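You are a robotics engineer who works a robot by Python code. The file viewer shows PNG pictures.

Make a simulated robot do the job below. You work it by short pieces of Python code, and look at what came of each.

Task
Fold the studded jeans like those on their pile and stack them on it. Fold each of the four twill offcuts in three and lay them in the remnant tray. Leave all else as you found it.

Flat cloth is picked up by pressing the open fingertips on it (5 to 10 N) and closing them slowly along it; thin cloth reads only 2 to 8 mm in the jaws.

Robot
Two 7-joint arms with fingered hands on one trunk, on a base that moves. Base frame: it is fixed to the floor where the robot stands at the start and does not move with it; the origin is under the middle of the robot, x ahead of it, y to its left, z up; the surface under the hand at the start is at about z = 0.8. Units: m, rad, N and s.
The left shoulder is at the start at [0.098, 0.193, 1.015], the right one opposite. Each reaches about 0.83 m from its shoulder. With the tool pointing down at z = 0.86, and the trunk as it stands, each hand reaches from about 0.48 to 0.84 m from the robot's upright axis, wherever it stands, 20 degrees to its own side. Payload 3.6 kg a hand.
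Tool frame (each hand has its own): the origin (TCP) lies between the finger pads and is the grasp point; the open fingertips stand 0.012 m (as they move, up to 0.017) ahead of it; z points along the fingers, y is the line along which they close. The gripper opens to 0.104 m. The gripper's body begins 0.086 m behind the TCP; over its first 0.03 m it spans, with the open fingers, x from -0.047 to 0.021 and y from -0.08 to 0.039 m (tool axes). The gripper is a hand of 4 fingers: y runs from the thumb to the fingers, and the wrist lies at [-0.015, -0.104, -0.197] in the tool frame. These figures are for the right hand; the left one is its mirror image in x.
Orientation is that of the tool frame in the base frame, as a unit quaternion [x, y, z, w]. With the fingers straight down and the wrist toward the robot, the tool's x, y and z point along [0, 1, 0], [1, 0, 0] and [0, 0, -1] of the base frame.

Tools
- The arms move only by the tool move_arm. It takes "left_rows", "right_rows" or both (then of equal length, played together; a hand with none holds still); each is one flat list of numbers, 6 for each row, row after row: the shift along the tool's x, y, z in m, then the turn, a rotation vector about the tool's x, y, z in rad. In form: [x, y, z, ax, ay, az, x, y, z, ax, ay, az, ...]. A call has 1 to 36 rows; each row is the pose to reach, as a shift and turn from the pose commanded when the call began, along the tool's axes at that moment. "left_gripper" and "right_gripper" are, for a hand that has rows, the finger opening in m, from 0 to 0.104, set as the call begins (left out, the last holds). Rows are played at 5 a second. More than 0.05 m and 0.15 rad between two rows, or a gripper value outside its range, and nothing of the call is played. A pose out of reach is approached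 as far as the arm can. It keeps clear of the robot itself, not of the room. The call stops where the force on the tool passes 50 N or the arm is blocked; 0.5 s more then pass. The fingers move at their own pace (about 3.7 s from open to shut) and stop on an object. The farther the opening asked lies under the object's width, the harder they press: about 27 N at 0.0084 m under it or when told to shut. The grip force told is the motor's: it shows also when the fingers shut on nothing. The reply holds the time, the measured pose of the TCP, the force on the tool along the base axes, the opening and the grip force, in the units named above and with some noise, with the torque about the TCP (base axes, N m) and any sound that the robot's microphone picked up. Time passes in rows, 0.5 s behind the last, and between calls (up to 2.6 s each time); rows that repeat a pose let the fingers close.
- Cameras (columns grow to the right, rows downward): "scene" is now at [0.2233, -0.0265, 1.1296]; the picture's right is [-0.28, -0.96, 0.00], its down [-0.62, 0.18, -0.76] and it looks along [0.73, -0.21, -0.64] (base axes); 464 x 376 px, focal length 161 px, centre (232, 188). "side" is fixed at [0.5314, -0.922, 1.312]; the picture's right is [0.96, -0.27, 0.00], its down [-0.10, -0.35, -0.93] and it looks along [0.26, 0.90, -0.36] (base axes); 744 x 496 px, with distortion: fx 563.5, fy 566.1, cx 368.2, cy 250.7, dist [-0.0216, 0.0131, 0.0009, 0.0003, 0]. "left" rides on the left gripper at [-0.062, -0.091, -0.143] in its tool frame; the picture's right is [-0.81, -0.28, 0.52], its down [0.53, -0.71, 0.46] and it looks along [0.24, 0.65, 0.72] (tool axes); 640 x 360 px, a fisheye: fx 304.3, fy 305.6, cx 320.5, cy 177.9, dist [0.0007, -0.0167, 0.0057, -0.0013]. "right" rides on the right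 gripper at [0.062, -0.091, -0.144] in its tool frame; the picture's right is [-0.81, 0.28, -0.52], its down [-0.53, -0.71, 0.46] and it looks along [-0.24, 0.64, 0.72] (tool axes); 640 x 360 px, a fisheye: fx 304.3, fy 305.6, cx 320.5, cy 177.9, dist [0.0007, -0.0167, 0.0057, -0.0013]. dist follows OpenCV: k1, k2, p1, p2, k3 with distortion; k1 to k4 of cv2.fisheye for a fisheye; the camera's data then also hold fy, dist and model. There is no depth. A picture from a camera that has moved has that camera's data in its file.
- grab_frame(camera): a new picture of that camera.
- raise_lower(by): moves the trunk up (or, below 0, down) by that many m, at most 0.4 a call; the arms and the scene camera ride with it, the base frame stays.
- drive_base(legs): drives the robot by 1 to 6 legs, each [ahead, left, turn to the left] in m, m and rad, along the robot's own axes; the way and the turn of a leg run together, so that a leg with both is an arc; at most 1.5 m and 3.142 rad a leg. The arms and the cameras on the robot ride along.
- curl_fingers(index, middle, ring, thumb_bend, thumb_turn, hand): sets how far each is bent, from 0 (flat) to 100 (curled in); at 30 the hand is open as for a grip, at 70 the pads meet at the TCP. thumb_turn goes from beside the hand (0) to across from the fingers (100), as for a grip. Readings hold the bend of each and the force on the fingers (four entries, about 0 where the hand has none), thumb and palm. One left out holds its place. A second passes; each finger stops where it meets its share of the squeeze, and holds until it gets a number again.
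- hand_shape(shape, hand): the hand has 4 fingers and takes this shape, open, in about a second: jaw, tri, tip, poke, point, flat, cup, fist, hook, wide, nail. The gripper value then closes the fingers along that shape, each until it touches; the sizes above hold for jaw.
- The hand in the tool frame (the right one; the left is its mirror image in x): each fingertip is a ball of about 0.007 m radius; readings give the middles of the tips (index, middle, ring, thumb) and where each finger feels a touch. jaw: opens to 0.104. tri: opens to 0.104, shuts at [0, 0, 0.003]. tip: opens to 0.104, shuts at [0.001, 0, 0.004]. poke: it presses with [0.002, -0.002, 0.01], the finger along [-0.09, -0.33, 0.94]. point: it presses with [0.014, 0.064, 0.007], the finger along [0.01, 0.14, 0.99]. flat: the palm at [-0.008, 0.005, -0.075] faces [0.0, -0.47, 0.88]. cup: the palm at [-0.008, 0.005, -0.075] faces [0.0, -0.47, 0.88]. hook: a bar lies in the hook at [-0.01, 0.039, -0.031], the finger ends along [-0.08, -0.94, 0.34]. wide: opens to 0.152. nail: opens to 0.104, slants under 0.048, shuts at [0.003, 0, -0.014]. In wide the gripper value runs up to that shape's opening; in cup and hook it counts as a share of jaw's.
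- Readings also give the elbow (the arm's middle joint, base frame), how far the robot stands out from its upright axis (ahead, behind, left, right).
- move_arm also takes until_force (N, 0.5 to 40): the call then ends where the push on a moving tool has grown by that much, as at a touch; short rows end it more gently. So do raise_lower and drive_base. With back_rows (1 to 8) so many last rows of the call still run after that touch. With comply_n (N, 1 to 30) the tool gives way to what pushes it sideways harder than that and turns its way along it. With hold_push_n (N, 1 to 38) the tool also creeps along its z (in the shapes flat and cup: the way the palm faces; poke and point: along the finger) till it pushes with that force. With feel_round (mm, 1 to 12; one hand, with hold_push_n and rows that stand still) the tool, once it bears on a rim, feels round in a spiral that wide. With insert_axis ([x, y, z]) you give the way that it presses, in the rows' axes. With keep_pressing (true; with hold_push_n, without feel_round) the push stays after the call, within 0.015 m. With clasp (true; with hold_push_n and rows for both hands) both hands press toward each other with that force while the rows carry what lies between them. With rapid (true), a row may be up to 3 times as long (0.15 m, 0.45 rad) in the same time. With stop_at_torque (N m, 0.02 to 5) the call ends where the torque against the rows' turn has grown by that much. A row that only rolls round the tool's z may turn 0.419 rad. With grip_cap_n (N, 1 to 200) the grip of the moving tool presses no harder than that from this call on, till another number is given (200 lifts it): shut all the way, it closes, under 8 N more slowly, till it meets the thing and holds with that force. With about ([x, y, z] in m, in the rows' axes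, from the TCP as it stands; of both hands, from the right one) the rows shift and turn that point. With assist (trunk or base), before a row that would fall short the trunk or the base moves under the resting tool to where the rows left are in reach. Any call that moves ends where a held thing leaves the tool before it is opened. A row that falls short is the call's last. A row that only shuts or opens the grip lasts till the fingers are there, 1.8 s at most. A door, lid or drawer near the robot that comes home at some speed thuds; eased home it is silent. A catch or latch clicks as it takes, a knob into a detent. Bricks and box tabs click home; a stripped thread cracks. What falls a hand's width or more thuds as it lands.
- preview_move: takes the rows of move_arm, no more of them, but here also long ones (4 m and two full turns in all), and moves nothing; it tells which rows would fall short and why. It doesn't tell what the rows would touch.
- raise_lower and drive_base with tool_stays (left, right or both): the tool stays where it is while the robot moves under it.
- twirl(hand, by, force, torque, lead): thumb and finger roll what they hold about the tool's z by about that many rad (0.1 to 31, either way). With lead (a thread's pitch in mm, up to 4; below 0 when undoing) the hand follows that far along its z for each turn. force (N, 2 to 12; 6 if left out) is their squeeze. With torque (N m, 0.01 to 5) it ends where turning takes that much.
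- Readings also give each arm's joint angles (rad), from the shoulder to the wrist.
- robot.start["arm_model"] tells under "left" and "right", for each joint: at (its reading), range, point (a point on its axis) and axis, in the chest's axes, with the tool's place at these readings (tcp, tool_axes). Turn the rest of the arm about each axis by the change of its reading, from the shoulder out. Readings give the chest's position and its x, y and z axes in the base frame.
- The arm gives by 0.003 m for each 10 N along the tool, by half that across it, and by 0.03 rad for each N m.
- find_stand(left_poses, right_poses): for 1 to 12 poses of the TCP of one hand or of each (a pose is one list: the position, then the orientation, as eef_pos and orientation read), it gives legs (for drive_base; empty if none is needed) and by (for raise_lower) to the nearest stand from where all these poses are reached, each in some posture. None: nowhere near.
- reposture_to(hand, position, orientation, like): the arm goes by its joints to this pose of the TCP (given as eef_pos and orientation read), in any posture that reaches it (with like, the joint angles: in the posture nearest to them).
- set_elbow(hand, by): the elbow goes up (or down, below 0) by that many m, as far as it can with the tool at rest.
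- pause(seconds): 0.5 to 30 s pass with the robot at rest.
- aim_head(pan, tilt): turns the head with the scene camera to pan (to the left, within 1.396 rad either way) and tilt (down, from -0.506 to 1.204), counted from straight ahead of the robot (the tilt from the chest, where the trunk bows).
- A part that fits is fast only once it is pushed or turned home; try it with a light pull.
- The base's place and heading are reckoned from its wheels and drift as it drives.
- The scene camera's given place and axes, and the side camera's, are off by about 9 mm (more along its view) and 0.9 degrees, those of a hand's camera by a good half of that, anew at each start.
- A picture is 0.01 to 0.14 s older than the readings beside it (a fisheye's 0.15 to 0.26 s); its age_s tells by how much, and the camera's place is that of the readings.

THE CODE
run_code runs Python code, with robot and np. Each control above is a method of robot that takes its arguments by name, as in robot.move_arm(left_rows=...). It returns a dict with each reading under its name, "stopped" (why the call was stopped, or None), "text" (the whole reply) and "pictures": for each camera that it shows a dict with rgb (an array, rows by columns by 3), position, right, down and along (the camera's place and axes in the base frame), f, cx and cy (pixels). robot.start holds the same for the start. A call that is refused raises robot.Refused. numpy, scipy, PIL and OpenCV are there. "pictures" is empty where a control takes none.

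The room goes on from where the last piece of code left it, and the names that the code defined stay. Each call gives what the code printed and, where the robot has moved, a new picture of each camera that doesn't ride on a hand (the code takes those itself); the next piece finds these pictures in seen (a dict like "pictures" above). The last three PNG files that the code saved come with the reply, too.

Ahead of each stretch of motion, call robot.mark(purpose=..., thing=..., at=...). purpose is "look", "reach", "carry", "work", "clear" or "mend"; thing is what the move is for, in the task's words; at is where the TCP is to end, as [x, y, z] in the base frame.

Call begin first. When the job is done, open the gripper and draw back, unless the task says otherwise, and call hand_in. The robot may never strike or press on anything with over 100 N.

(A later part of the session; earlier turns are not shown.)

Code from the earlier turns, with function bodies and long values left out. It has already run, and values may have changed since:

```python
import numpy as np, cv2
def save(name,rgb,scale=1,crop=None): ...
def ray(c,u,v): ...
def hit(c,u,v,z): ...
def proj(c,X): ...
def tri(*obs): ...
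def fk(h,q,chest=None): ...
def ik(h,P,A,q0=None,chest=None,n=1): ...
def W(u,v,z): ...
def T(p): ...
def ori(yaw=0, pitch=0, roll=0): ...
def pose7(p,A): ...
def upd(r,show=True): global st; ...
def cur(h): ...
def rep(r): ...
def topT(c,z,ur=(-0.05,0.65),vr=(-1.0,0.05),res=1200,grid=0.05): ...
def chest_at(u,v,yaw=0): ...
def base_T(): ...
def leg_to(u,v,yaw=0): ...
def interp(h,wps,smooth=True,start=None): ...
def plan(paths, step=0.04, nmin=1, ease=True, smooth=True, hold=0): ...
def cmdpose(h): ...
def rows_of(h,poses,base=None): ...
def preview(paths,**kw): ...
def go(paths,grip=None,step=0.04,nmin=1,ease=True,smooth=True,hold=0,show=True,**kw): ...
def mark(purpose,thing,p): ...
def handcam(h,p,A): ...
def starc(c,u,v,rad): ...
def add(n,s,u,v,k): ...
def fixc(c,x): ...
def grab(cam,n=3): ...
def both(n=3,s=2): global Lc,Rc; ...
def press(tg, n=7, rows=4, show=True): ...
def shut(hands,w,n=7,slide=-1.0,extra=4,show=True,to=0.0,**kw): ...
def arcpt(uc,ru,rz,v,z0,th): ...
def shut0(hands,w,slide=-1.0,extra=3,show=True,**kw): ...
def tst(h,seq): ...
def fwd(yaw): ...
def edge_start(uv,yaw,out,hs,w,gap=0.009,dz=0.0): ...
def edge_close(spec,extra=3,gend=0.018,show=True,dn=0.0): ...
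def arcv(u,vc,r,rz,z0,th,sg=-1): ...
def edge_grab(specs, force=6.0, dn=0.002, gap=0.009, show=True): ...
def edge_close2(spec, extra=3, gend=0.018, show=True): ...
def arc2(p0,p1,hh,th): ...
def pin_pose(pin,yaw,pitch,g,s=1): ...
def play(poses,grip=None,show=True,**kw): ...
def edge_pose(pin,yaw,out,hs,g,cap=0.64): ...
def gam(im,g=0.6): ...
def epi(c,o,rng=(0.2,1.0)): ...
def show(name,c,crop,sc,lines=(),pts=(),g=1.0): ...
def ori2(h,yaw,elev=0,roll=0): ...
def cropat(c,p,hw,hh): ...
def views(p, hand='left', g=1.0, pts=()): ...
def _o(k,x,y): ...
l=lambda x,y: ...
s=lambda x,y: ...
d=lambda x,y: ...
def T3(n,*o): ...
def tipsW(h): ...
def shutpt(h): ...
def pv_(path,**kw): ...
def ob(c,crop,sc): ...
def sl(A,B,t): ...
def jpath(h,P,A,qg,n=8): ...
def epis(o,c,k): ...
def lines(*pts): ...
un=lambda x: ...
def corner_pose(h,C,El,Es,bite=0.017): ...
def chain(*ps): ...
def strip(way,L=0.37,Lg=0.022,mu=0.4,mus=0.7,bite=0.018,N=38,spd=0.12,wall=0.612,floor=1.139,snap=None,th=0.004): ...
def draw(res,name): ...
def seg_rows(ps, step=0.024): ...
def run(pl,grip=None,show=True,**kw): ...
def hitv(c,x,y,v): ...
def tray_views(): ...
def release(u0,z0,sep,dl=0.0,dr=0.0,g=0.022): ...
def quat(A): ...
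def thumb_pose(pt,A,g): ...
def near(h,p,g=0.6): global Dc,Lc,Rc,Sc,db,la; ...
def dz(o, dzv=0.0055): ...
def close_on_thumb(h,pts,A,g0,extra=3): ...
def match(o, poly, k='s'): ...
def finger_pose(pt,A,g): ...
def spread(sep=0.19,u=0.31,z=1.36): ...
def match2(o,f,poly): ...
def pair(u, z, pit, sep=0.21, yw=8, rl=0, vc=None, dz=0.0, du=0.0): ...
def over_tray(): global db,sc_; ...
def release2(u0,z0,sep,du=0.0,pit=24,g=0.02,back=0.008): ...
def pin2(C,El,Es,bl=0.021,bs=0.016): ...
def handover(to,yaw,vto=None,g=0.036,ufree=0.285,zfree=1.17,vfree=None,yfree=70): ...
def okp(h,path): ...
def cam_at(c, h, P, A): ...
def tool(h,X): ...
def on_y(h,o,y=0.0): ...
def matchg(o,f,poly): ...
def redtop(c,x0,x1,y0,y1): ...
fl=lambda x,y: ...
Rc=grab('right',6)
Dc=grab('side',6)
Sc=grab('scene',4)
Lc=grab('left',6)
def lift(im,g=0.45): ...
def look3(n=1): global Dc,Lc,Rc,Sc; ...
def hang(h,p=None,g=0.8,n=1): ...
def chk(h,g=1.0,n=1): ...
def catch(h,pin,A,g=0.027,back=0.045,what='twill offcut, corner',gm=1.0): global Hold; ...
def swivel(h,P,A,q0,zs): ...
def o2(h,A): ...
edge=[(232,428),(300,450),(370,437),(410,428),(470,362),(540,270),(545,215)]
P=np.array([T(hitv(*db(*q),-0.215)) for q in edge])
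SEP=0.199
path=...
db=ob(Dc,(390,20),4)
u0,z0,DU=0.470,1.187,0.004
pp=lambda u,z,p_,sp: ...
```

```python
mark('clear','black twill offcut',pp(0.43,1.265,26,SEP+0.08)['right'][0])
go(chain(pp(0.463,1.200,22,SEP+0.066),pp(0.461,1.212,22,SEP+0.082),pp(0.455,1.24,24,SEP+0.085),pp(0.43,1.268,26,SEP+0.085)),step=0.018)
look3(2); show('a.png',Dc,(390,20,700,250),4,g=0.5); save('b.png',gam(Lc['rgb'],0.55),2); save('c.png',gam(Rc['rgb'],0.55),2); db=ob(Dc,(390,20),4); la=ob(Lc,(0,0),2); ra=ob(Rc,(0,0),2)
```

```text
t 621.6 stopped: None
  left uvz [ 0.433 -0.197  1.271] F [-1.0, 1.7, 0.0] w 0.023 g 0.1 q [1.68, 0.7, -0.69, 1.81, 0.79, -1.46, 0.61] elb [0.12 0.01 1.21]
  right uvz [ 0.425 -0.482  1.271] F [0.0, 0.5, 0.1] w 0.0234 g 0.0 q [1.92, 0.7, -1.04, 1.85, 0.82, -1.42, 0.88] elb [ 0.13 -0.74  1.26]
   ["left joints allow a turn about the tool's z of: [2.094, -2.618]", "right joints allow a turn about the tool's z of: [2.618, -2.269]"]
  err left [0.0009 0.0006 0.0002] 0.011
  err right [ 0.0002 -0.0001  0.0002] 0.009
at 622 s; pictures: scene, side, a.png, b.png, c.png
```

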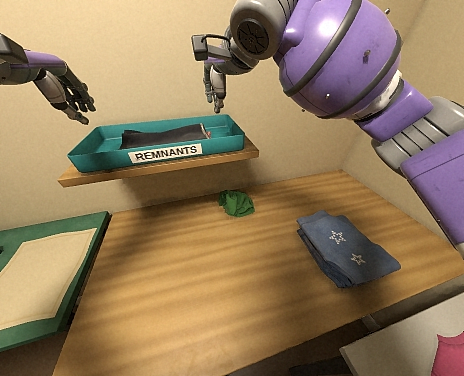

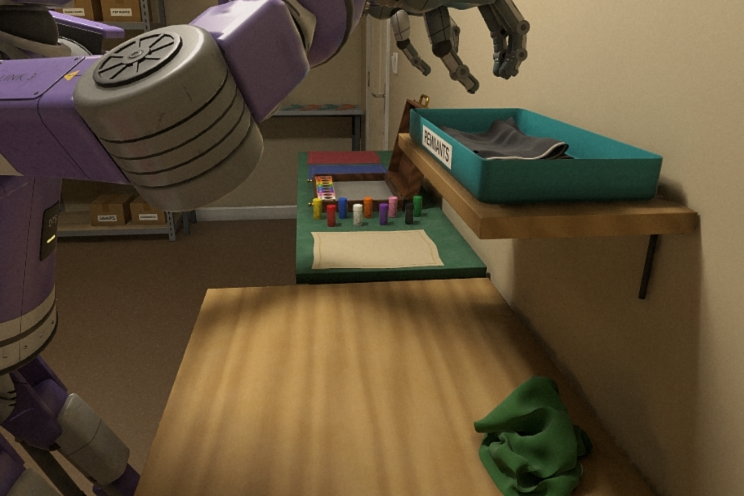

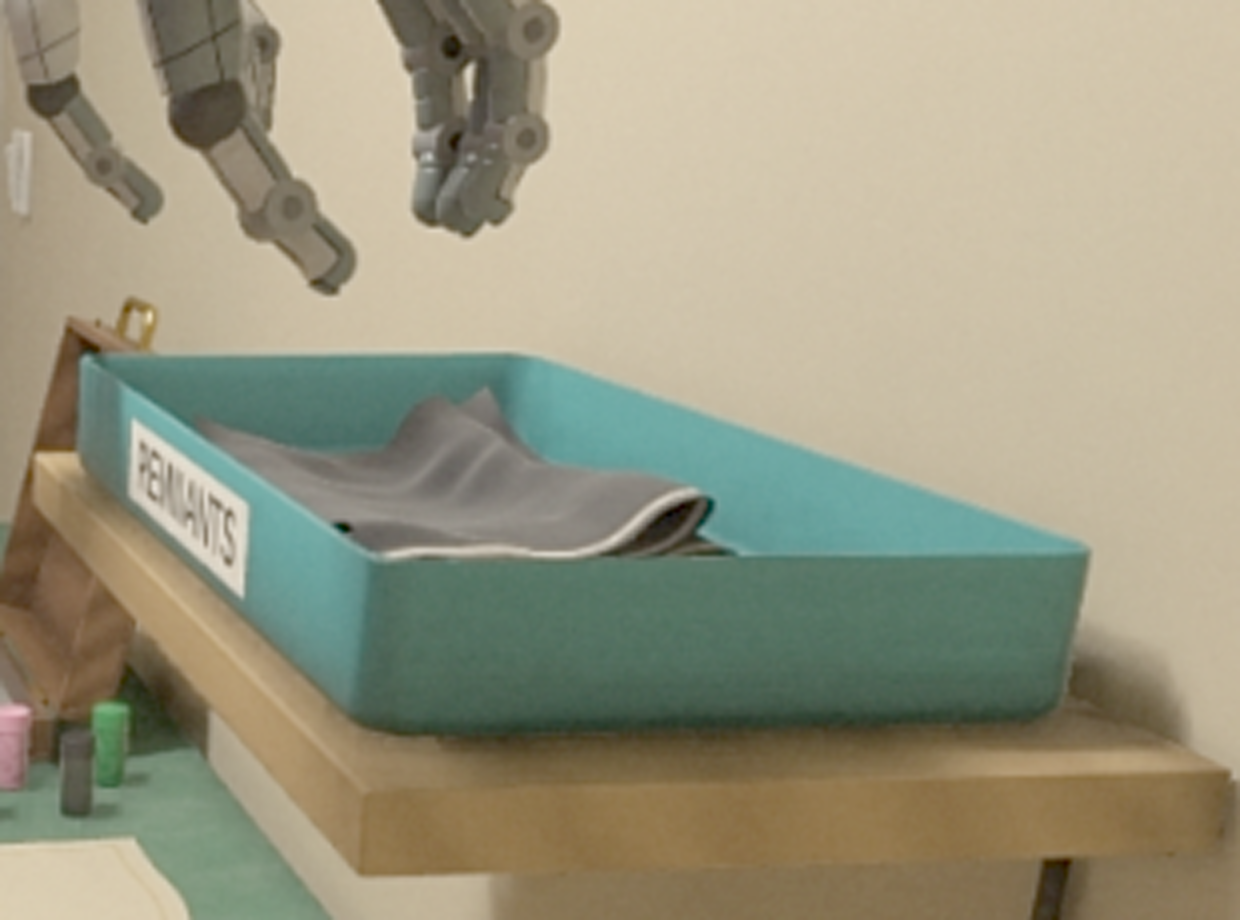

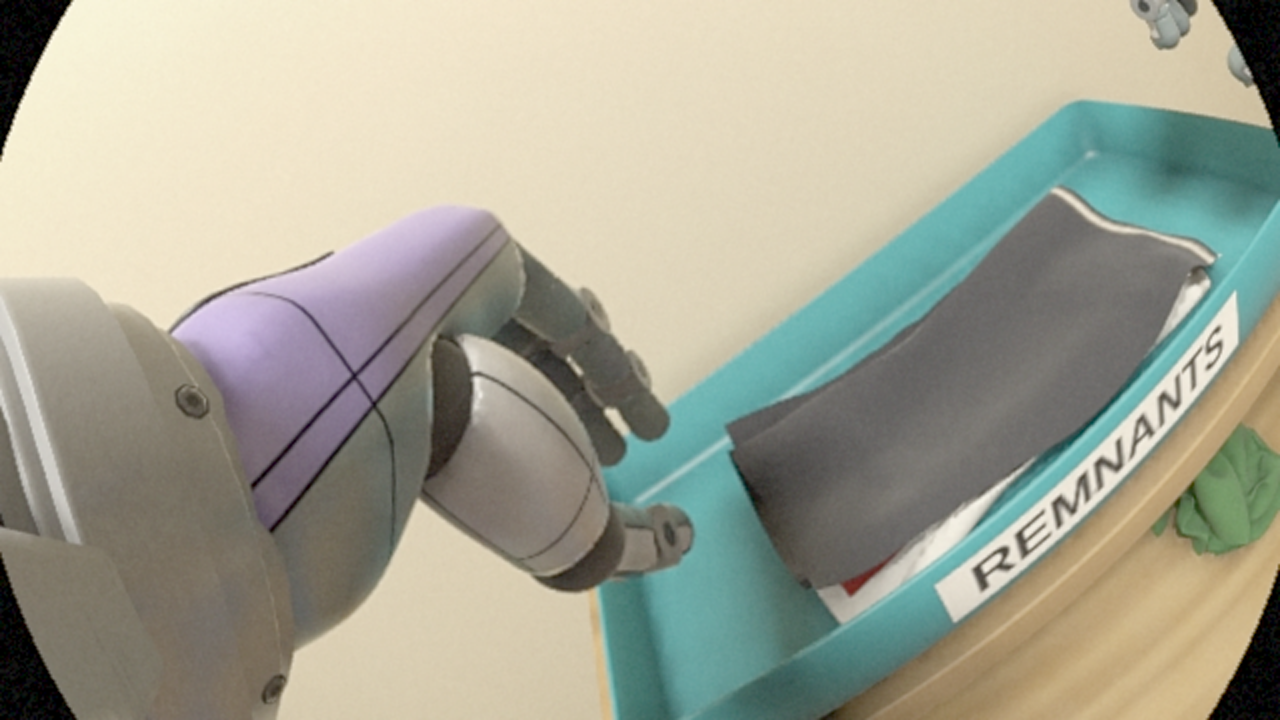

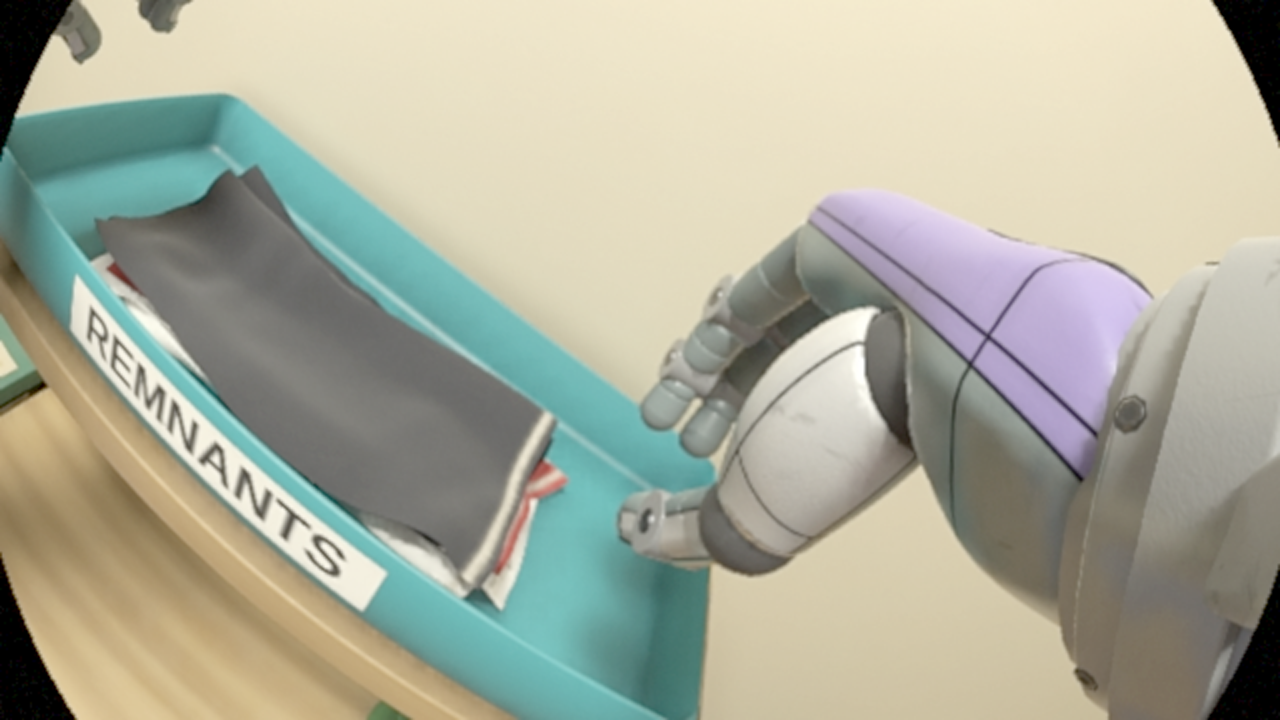

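```python
T3('top FL',la(812,586),ra(108,220)); T3('back L',la(733,450),ra(230,171)); T3('bottom BL',la(727,425),ra(257,166)); T3('back R',la(1058,187),ra(550,410)); T3('top FR',la(1216,260),ra(468,594))
look3(4)
G=W(0.50,-0.57,0.84)
cr=cropat(Dc,G,75,65); cr=(455,366,610,496); show('a.png',Dc,cr,7,g=0.6); db=ob(Dc,cr,7)
cr=cropat(Sc,G,28,24); show('b.png',Sc,cr,18,g=0.7); s3=ob(Sc,cr,18)
show('c.png',Lc,(560,195,640,295),10,g=0.8); l3=ob(Lc,(560,195),10)
```

```text
top FL [ 0.449 -0.213  1.171] [0.0026, 0.0026]
back L [ 0.542 -0.212  1.183] [0.0011, 0.0011]
bottom BL [ 0.562 -0.216  1.185] [0.0015, 0.0015]
back R [ 0.542 -0.451  1.19 ] [0.0021, 0.0021]
top FR [ 0.438 -0.464  1.161] [0.0013, 0.0013]
at 622 s; pictures: a.png, b.png, c.png
```

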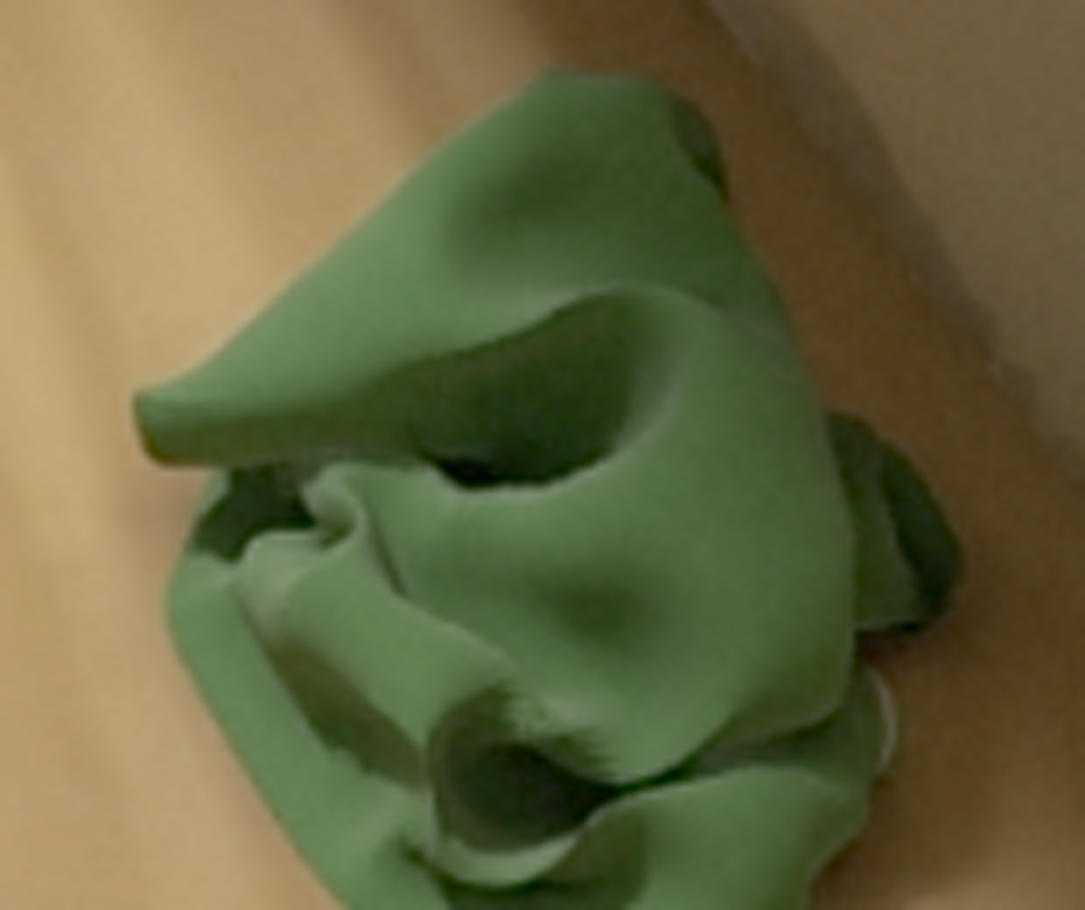

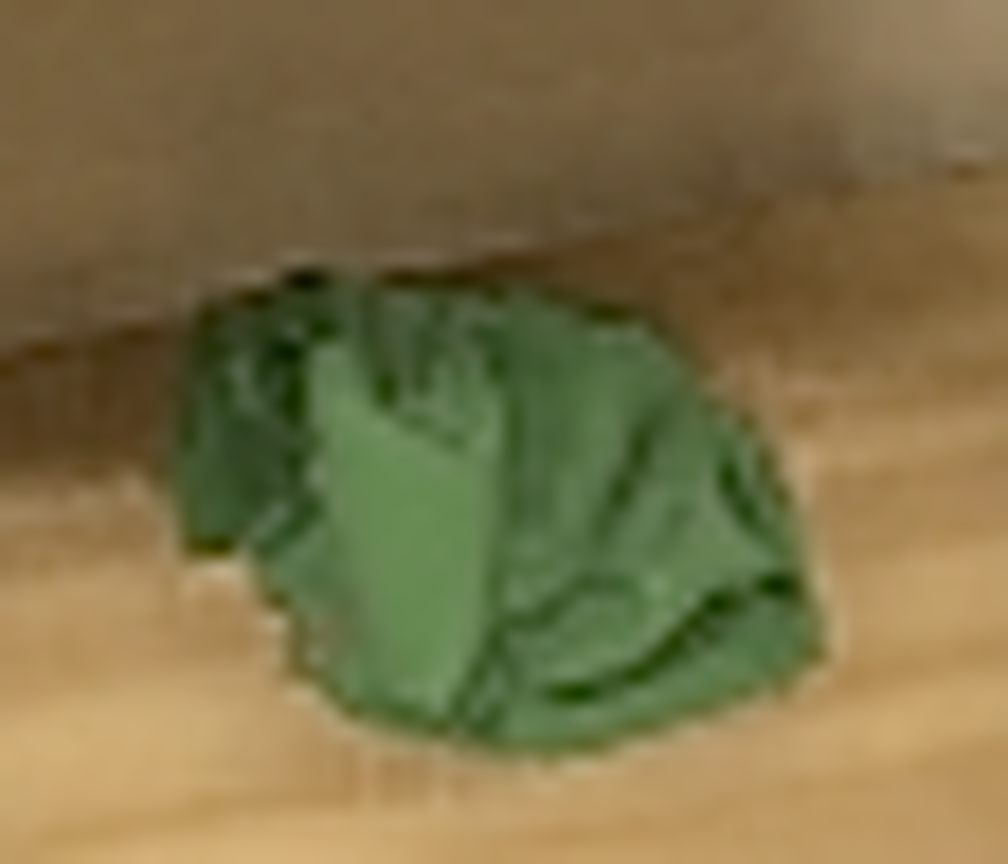

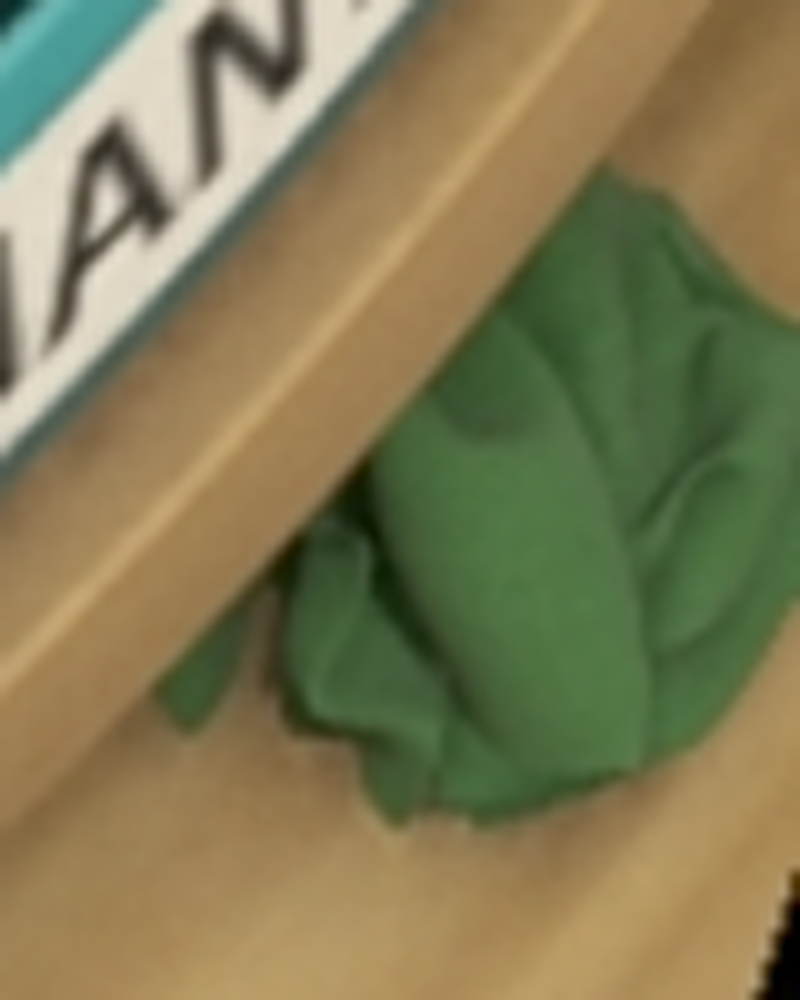

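```python
T3('peak',db(560,75),s3(335,335)); T3('tip',db(140,420),s3(445,705)); T3('ridge',db(620,290),s3(490,420))
AL0=cur('left')[1]; AL1=ori2('left',-84,-8,5); AR=ori(6,28,0)
PG=W(0.505,-0.526,0.853); pre=PG-AR[:,2]*0.065
pathR=[(W(0.345,-0.495,1.255),ori(8,26,0)),(W(0.305,-0.51,1.16),ori(8,26,0)),(W(0.315,-0.52,1.04),ori(7,27,0)),(W(0.385,-0.526,0.955),AR),(pre,AR)]
pathL=[(W(0.36,-0.19,1.265),sl(AL0,AL1,0.12)),(W(0.31,-0.19,1.235),sl(AL0,AL1,0.35)),(W(0.285,-0.195,1.19),sl(AL0,AL1,0.6)),(W(0.277,-0.20,1.15),sl(AL0,AL1,0.82)),(W(0.275,-0.205,1.12),AL1)]
path={'left':pathL,'right':pathR}; print(T(pre).round(3),pv_(path,step=0.04))
```

```text
peak [ 0.512 -0.523  0.884] [0.0027, 0.0027]
tip [ 0.435 -0.53   0.821] [0.0019, 0.0019]
ridge [ 0.507 -0.559  0.857] [0.0088, 0.0088]
[ 0.475 -0.529  0.91 ] (14, 'every row is in reach')
at 622 s; pictures: scene, side
```

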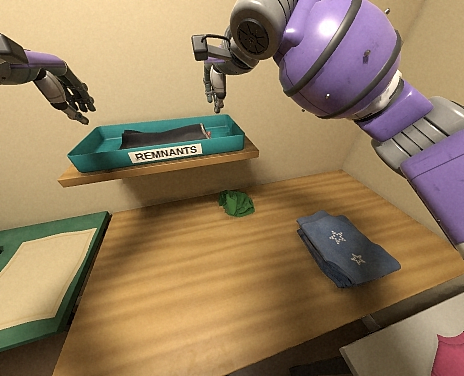

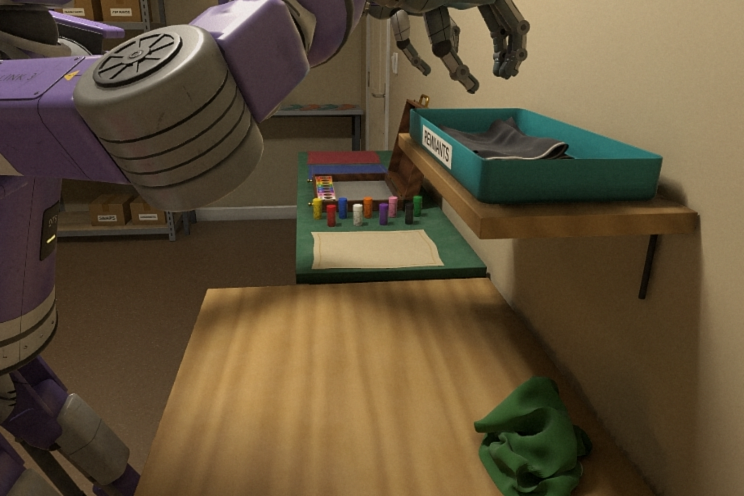

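```python
pl=plan({'right':pathR+[(PG,AR)]},step=0.04)['right']; q=None
for P_,A_ in pl[::2]+[pl[-1]]:
    q,e=ik('right',P_,A_,q); pts=fk('right',q)[2]; print(T(P_).round(3),'elb',T(pts[3]).round(2),'wr',T(pts[5]).round(2),q.round(2))
```

```text
[ 0.402 -0.486  1.27 ] elb [ 0.12 -0.75  1.26] wr [ 0.23 -0.52  1.4 ] [ 1.91  0.74 -1.03  1.95  0.84 -1.46  0.92]
[ 0.334 -0.497  1.245] elb [ 0.09 -0.79  1.25] wr [ 0.16 -0.54  1.38] [ 1.85  0.88 -0.99  2.25  0.86 -1.53  1.06]
[ 0.305 -0.51   1.161] elb [ 0.05 -0.82  1.21] wr [ 0.13 -0.55  1.29] [ 1.64  1.03 -1.07  2.45  0.65 -1.44  1.19]
[ 0.31  -0.517  1.075] elb [ 0.03 -0.82  1.17] wr [ 0.13 -0.55  1.2 ] [ 1.42  1.07 -1.2   2.44  0.32 -1.29  1.28]
[ 0.336 -0.523  1.   ] elb [ 0.03 -0.82  1.14] wr [ 0.16 -0.56  1.13] [ 1.26  1.04 -1.28  2.27  0.06 -1.13  1.36]
[ 0.403 -0.527  0.944] elb [ 0.05 -0.79  1.12] wr [ 0.22 -0.56  1.07] [ 1.24  0.9  -1.3   1.93 -0.03 -0.92  1.38]
[ 0.478 -0.529  0.907] elb [ 0.08 -0.75  1.1 ] wr [ 0.3  -0.56  1.03] [ 1.28  0.72 -1.32  1.53 -0.02 -0.7   1.36]
[ 0.505 -0.526  0.853] elb [ 0.09 -0.71  1.08] wr [ 0.32 -0.56  0.98] [ 1.23  0.57 -1.29  1.24 -0.15 -0.54  1.42]
[ 0.505 -0.526  0.853] elb [ 0.09 -0.71  1.08] wr [ 0.32 -0.56  0.98] [ 1.23  0.57 -1.29  1.24 -0.15 -0.54  1.42]
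at 622 s; pictures: none, as the robot has not moved
```

```python
mark('reach','green twill offcut',pre); go(path,grip={'right':0.058,'left':0.027},step=0.04)
near('right',W(0.50,-0.53,0.87),g=0.7)
```

```text
t 624.9 stopped: None
  left uvz [ 0.275 -0.205  1.12 ] F [-3.1, 4.2, 3.5] w 0.0262 g 0.0 q [0.29, 0.73, 0.16, 2.12, 1.72, -0.73, 0.64] elb [-0.11  0.03  1.02]
  right uvz [ 0.475 -0.528  0.91 ] F [0.3, 0.8, 0.0] w 0.057 g 0.1 q [1.28, 0.73, -1.32, 1.55, -0.01, -0.71, 1.36] elb [ 0.08 -0.75  1.1 ]
   ["left joints allow a turn about the tool's z of: [3.316, -3.142]", "right joints allow a turn about the tool's z of: [2.793, -2.269]"]
  err left [ 0.0003  0.0002 -0.0005] 0.008
  err right [ 0.0003  0.0013 -0.0003] 0.008
[array([ 0.509, -0.519,  0.923]), array([ 0.509, -0.536,  0.924]), array([ 0.509, -0.551,  0.927]), array([ 0.444, -0.531,  0.89 ])]
at 625 s; pictures: scene, side, a.png, b.png
```

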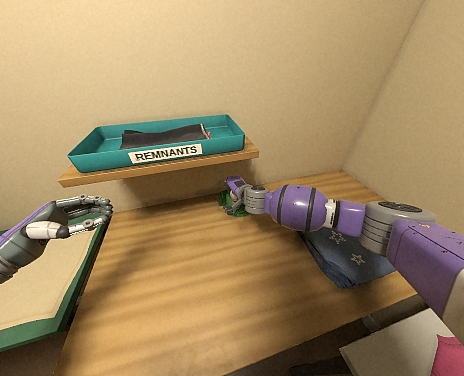

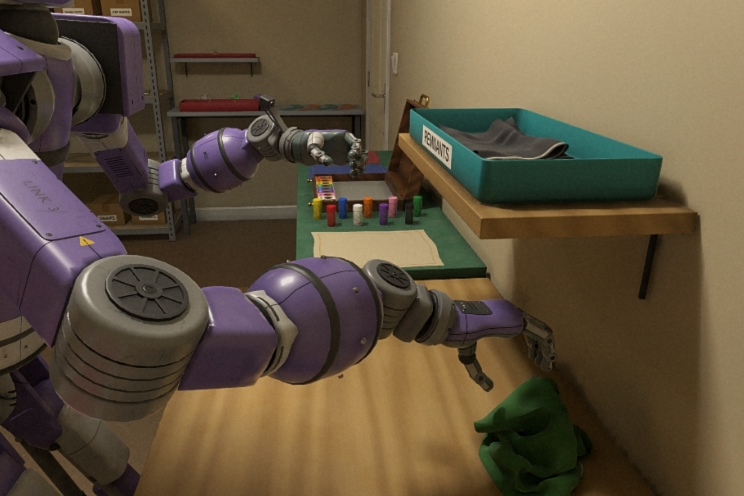

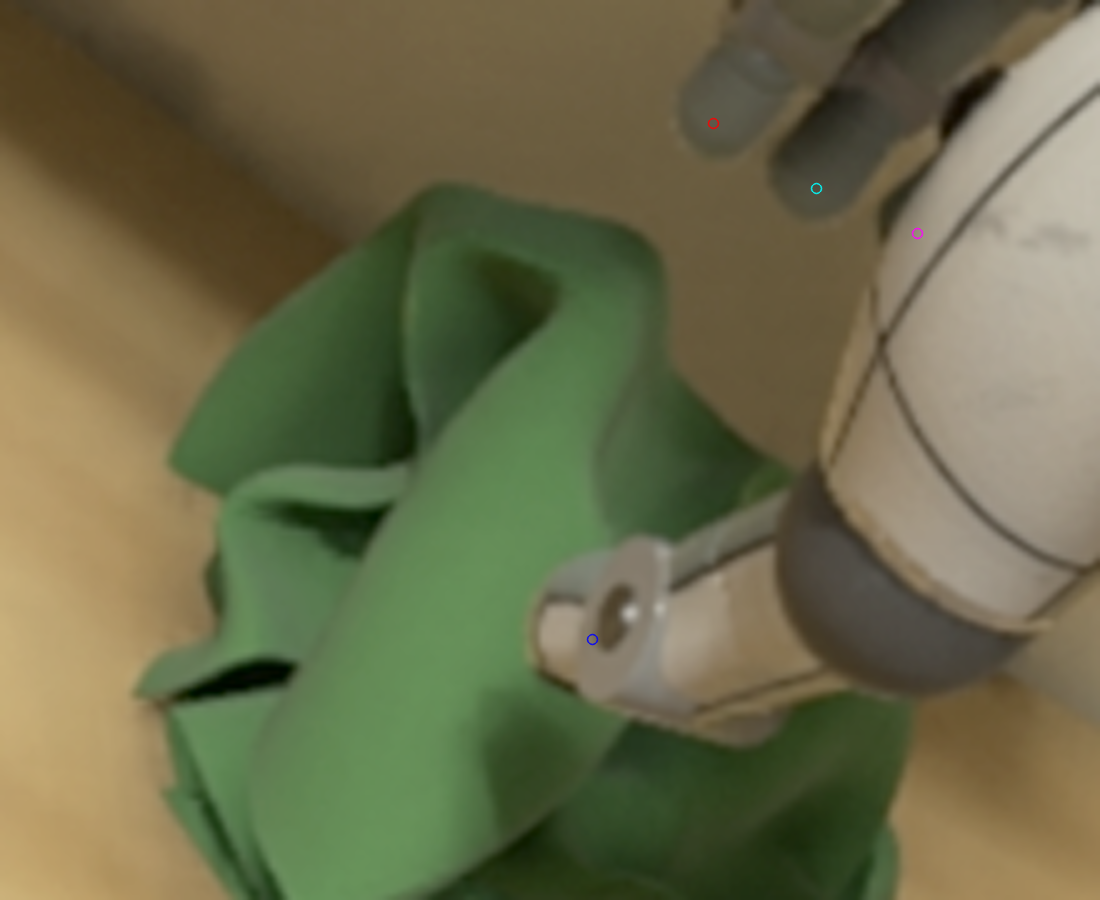

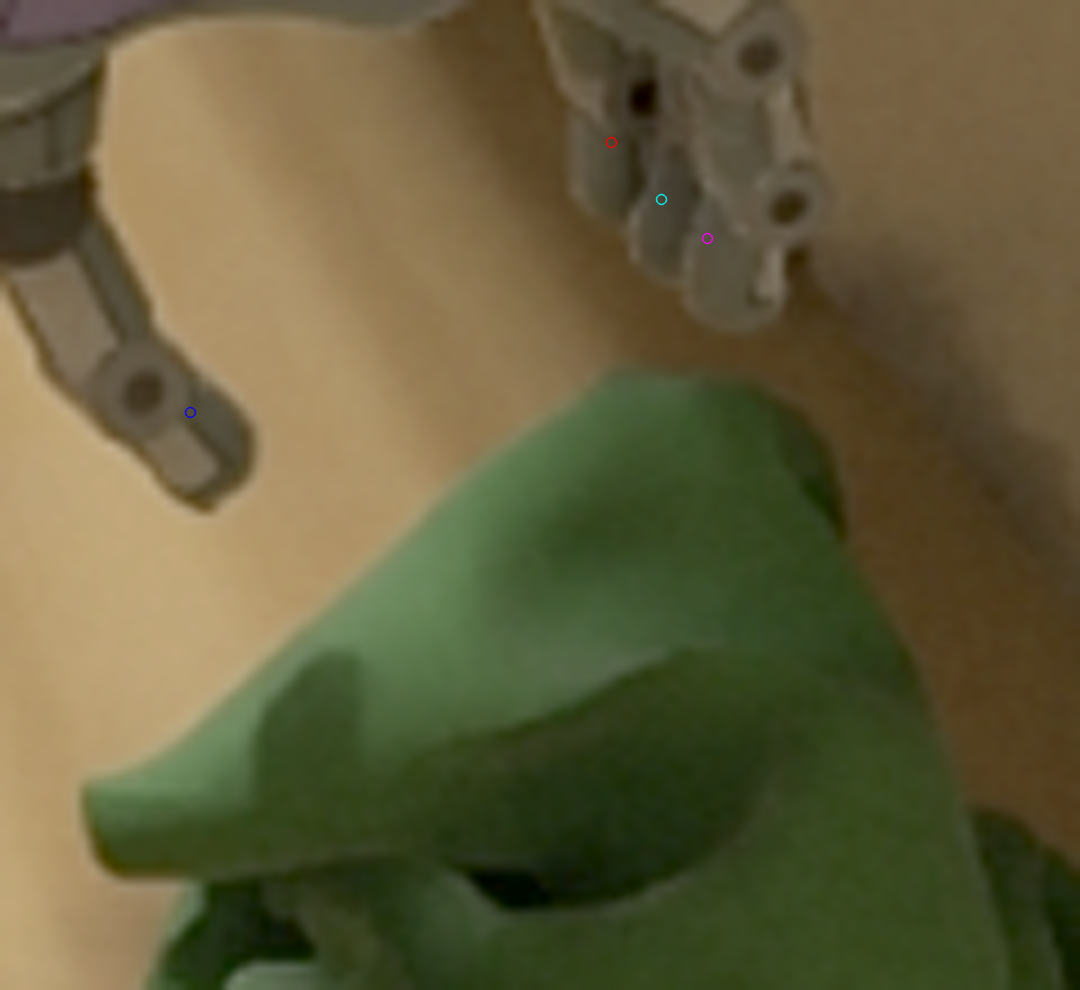

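```python
crest=[(600,380),(625,370),(700,375),(760,385),(820,430),(840,520)]
for q in ((440,185),(540,208),(640,232)):
    X=matchg(la(*q),db,crest); print('   ',tool('right',X).round(3))
X=matchg(la(520,350),db,[(600,380),(520,430),(420,520),(300,630)]); print(tool('right',X).round(3))
save('a.png',gam(Rc['rgb'],0.7),2)
```

```text
[ 0.548 -0.498  0.868] 0.0026 [760. 385.]
    [0.022 0.047 0.072]
[ 0.54  -0.513  0.879] 0.0029 [759. 385.]
    [0.008 0.044 0.058]
[ 0.532 -0.527  0.889] 0.0031 [756. 384.]
    [-0.005  0.041  0.045]
[ 0.506 -0.517  0.878] 0.0 [563. 403.]
[0.007 0.014 0.044]
at 625 s; pictures: a.png
```

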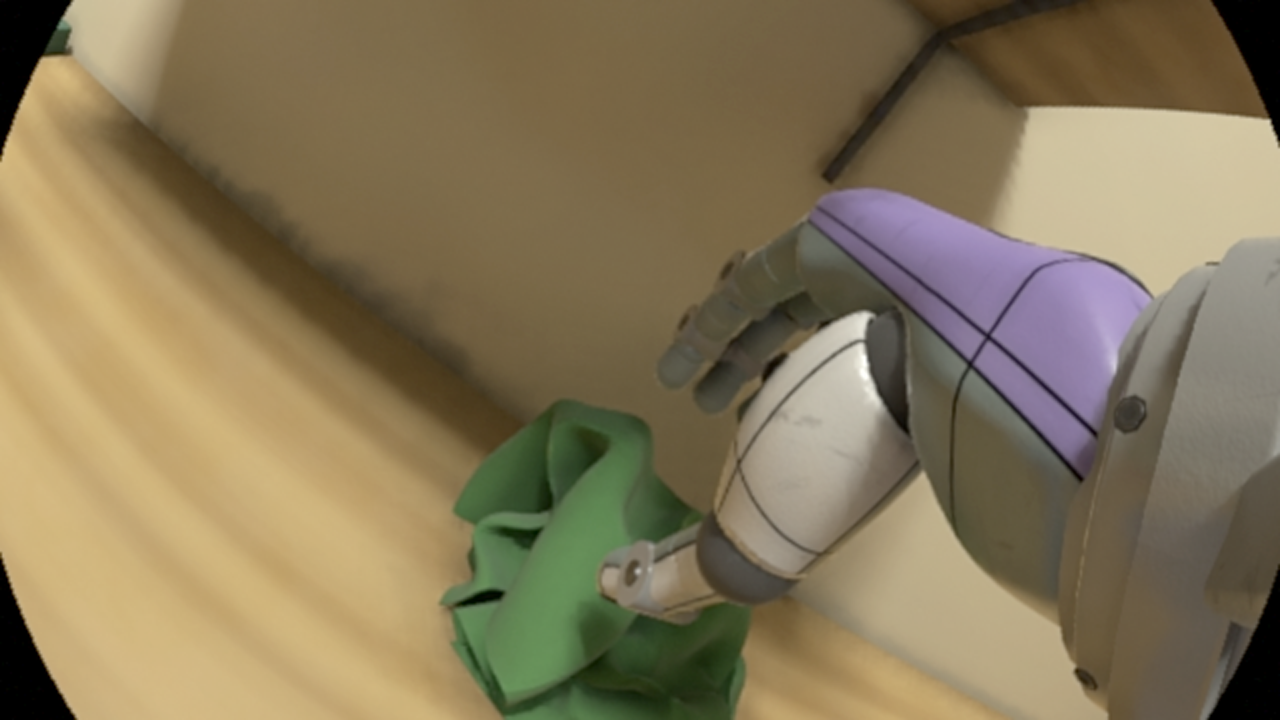

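```python
p,A=cur('right'); tg=p+A@np.array([0.005,0.026,0.069]); m=p+A@np.array([0.004,0.024,0.025]); print(T(tg).round(3),okp('right',[(m,A),(tg,A)]))
mark('reach','green twill offcut',tg)
r=go({'right':[(m,A),(tg,A)]},step=0.02,show=False)
run({'right':[(tg,A)]*11},grip={'right':0.0})
near('right',tg,g=0.7)
```

```text
[ 0.529 -0.517  0.861] ok
t 629.1 stopped: None
  left uvz [ 0.276 -0.206  1.12 ] F [-3.3, 4.2, 3.3] w 0.0262 g 0.1 q [0.29, 0.73, 0.16, 2.12, 1.71, -0.73, 0.64] elb [-0.11  0.03  1.02]
  right uvz [ 0.529 -0.517  0.861] F [0.0, 0.5, 0.4] w 0.0 g 27.2 q [1.27, 0.5, -1.28, 1.12, -0.09, -0.49, 1.35] elb [ 0.11 -0.69  1.08]
   ['left_mean force: [-3.37, 4.09, 3.3]', 'right_mean force: [0.02, 0.47, 0.36]', "right joints allow a turn about the tool's z of: [1.571, -1.222]"]
[array([ 0.534, -0.51 ,  0.859]), array([ 0.534, -0.527,  0.858]), array([ 0.531, -0.544,  0.861]), array([ 0.52 , -0.517,  0.853])]
at 630 s; pictures: scene, side, a.png, b.png
```

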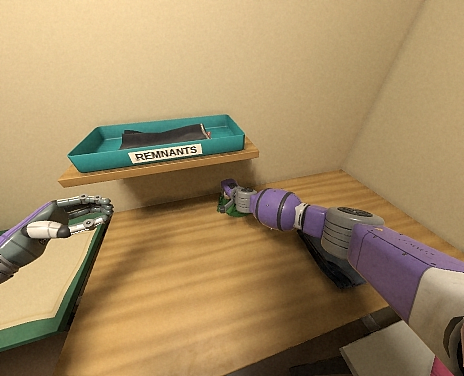

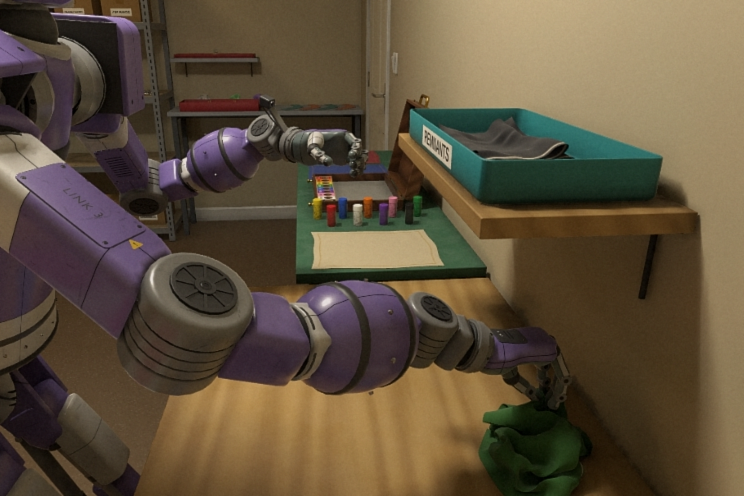

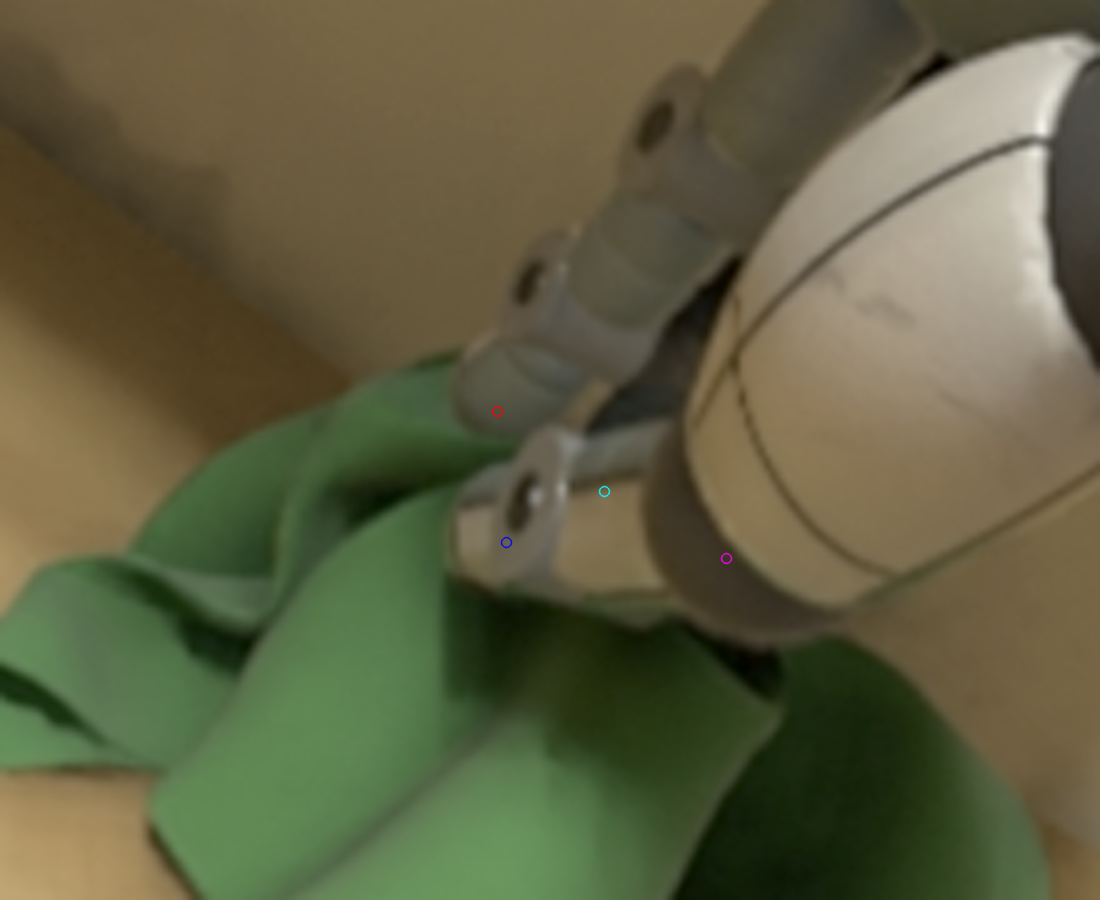

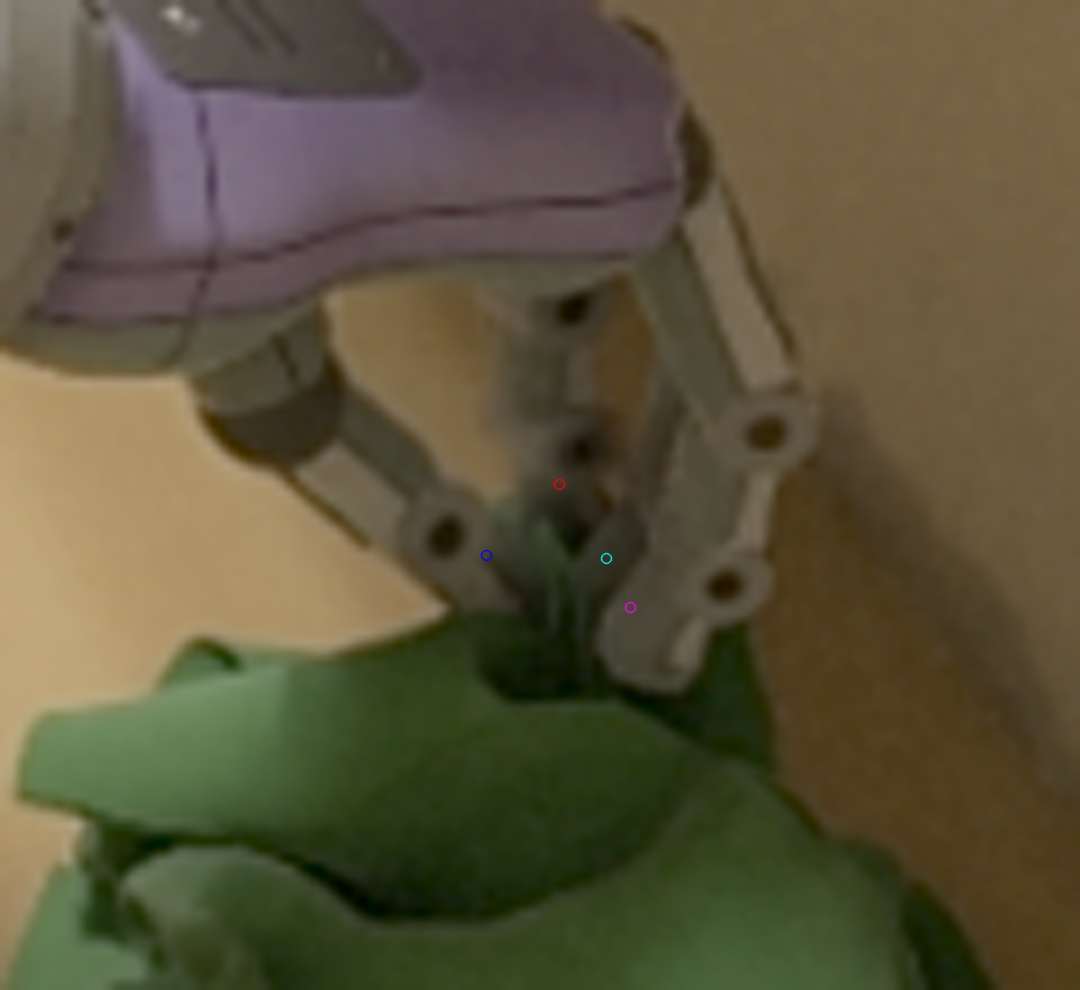

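```python
path={'right':[(W(0.515,-0.515,0.895),AR),(W(0.455,-0.505,0.94),AR)]}
mark('carry','green twill offcut',path['right'][-1][0]); go(path,step=0.025)
near('right',cur('right')[0],g=0.7)
```

```text
t 631.0 stopped: None
  left uvz [ 0.276 -0.206  1.119] F [-3.3, 4.3, 3.4] w 0.0262 g 0.1 q [0.29, 0.73, 0.16, 2.12, 1.71, -0.73, 0.64] elb [-0.11  0.03  1.02]
  right uvz [ 0.455 -0.506  0.939] F [-0.1, 0.5, 0.0] w 0.0 g 26.7 q [1.31, 0.74, -1.33, 1.7, 0.02, -0.86, 1.34] elb [ 0.08 -0.75  1.11]
   ["right joints allow a turn about the tool's z of: [2.967, -5.76]"]
  err right [ 0.0001 -0.0009 -0.001 ] 0.005
[array([ 0.46 , -0.499,  0.936]), array([ 0.46 , -0.518,  0.935]), array([ 0.457, -0.533,  0.939]), array([ 0.447, -0.506,  0.931])]
at 631 s; pictures: scene, side, a.png, b.png
```

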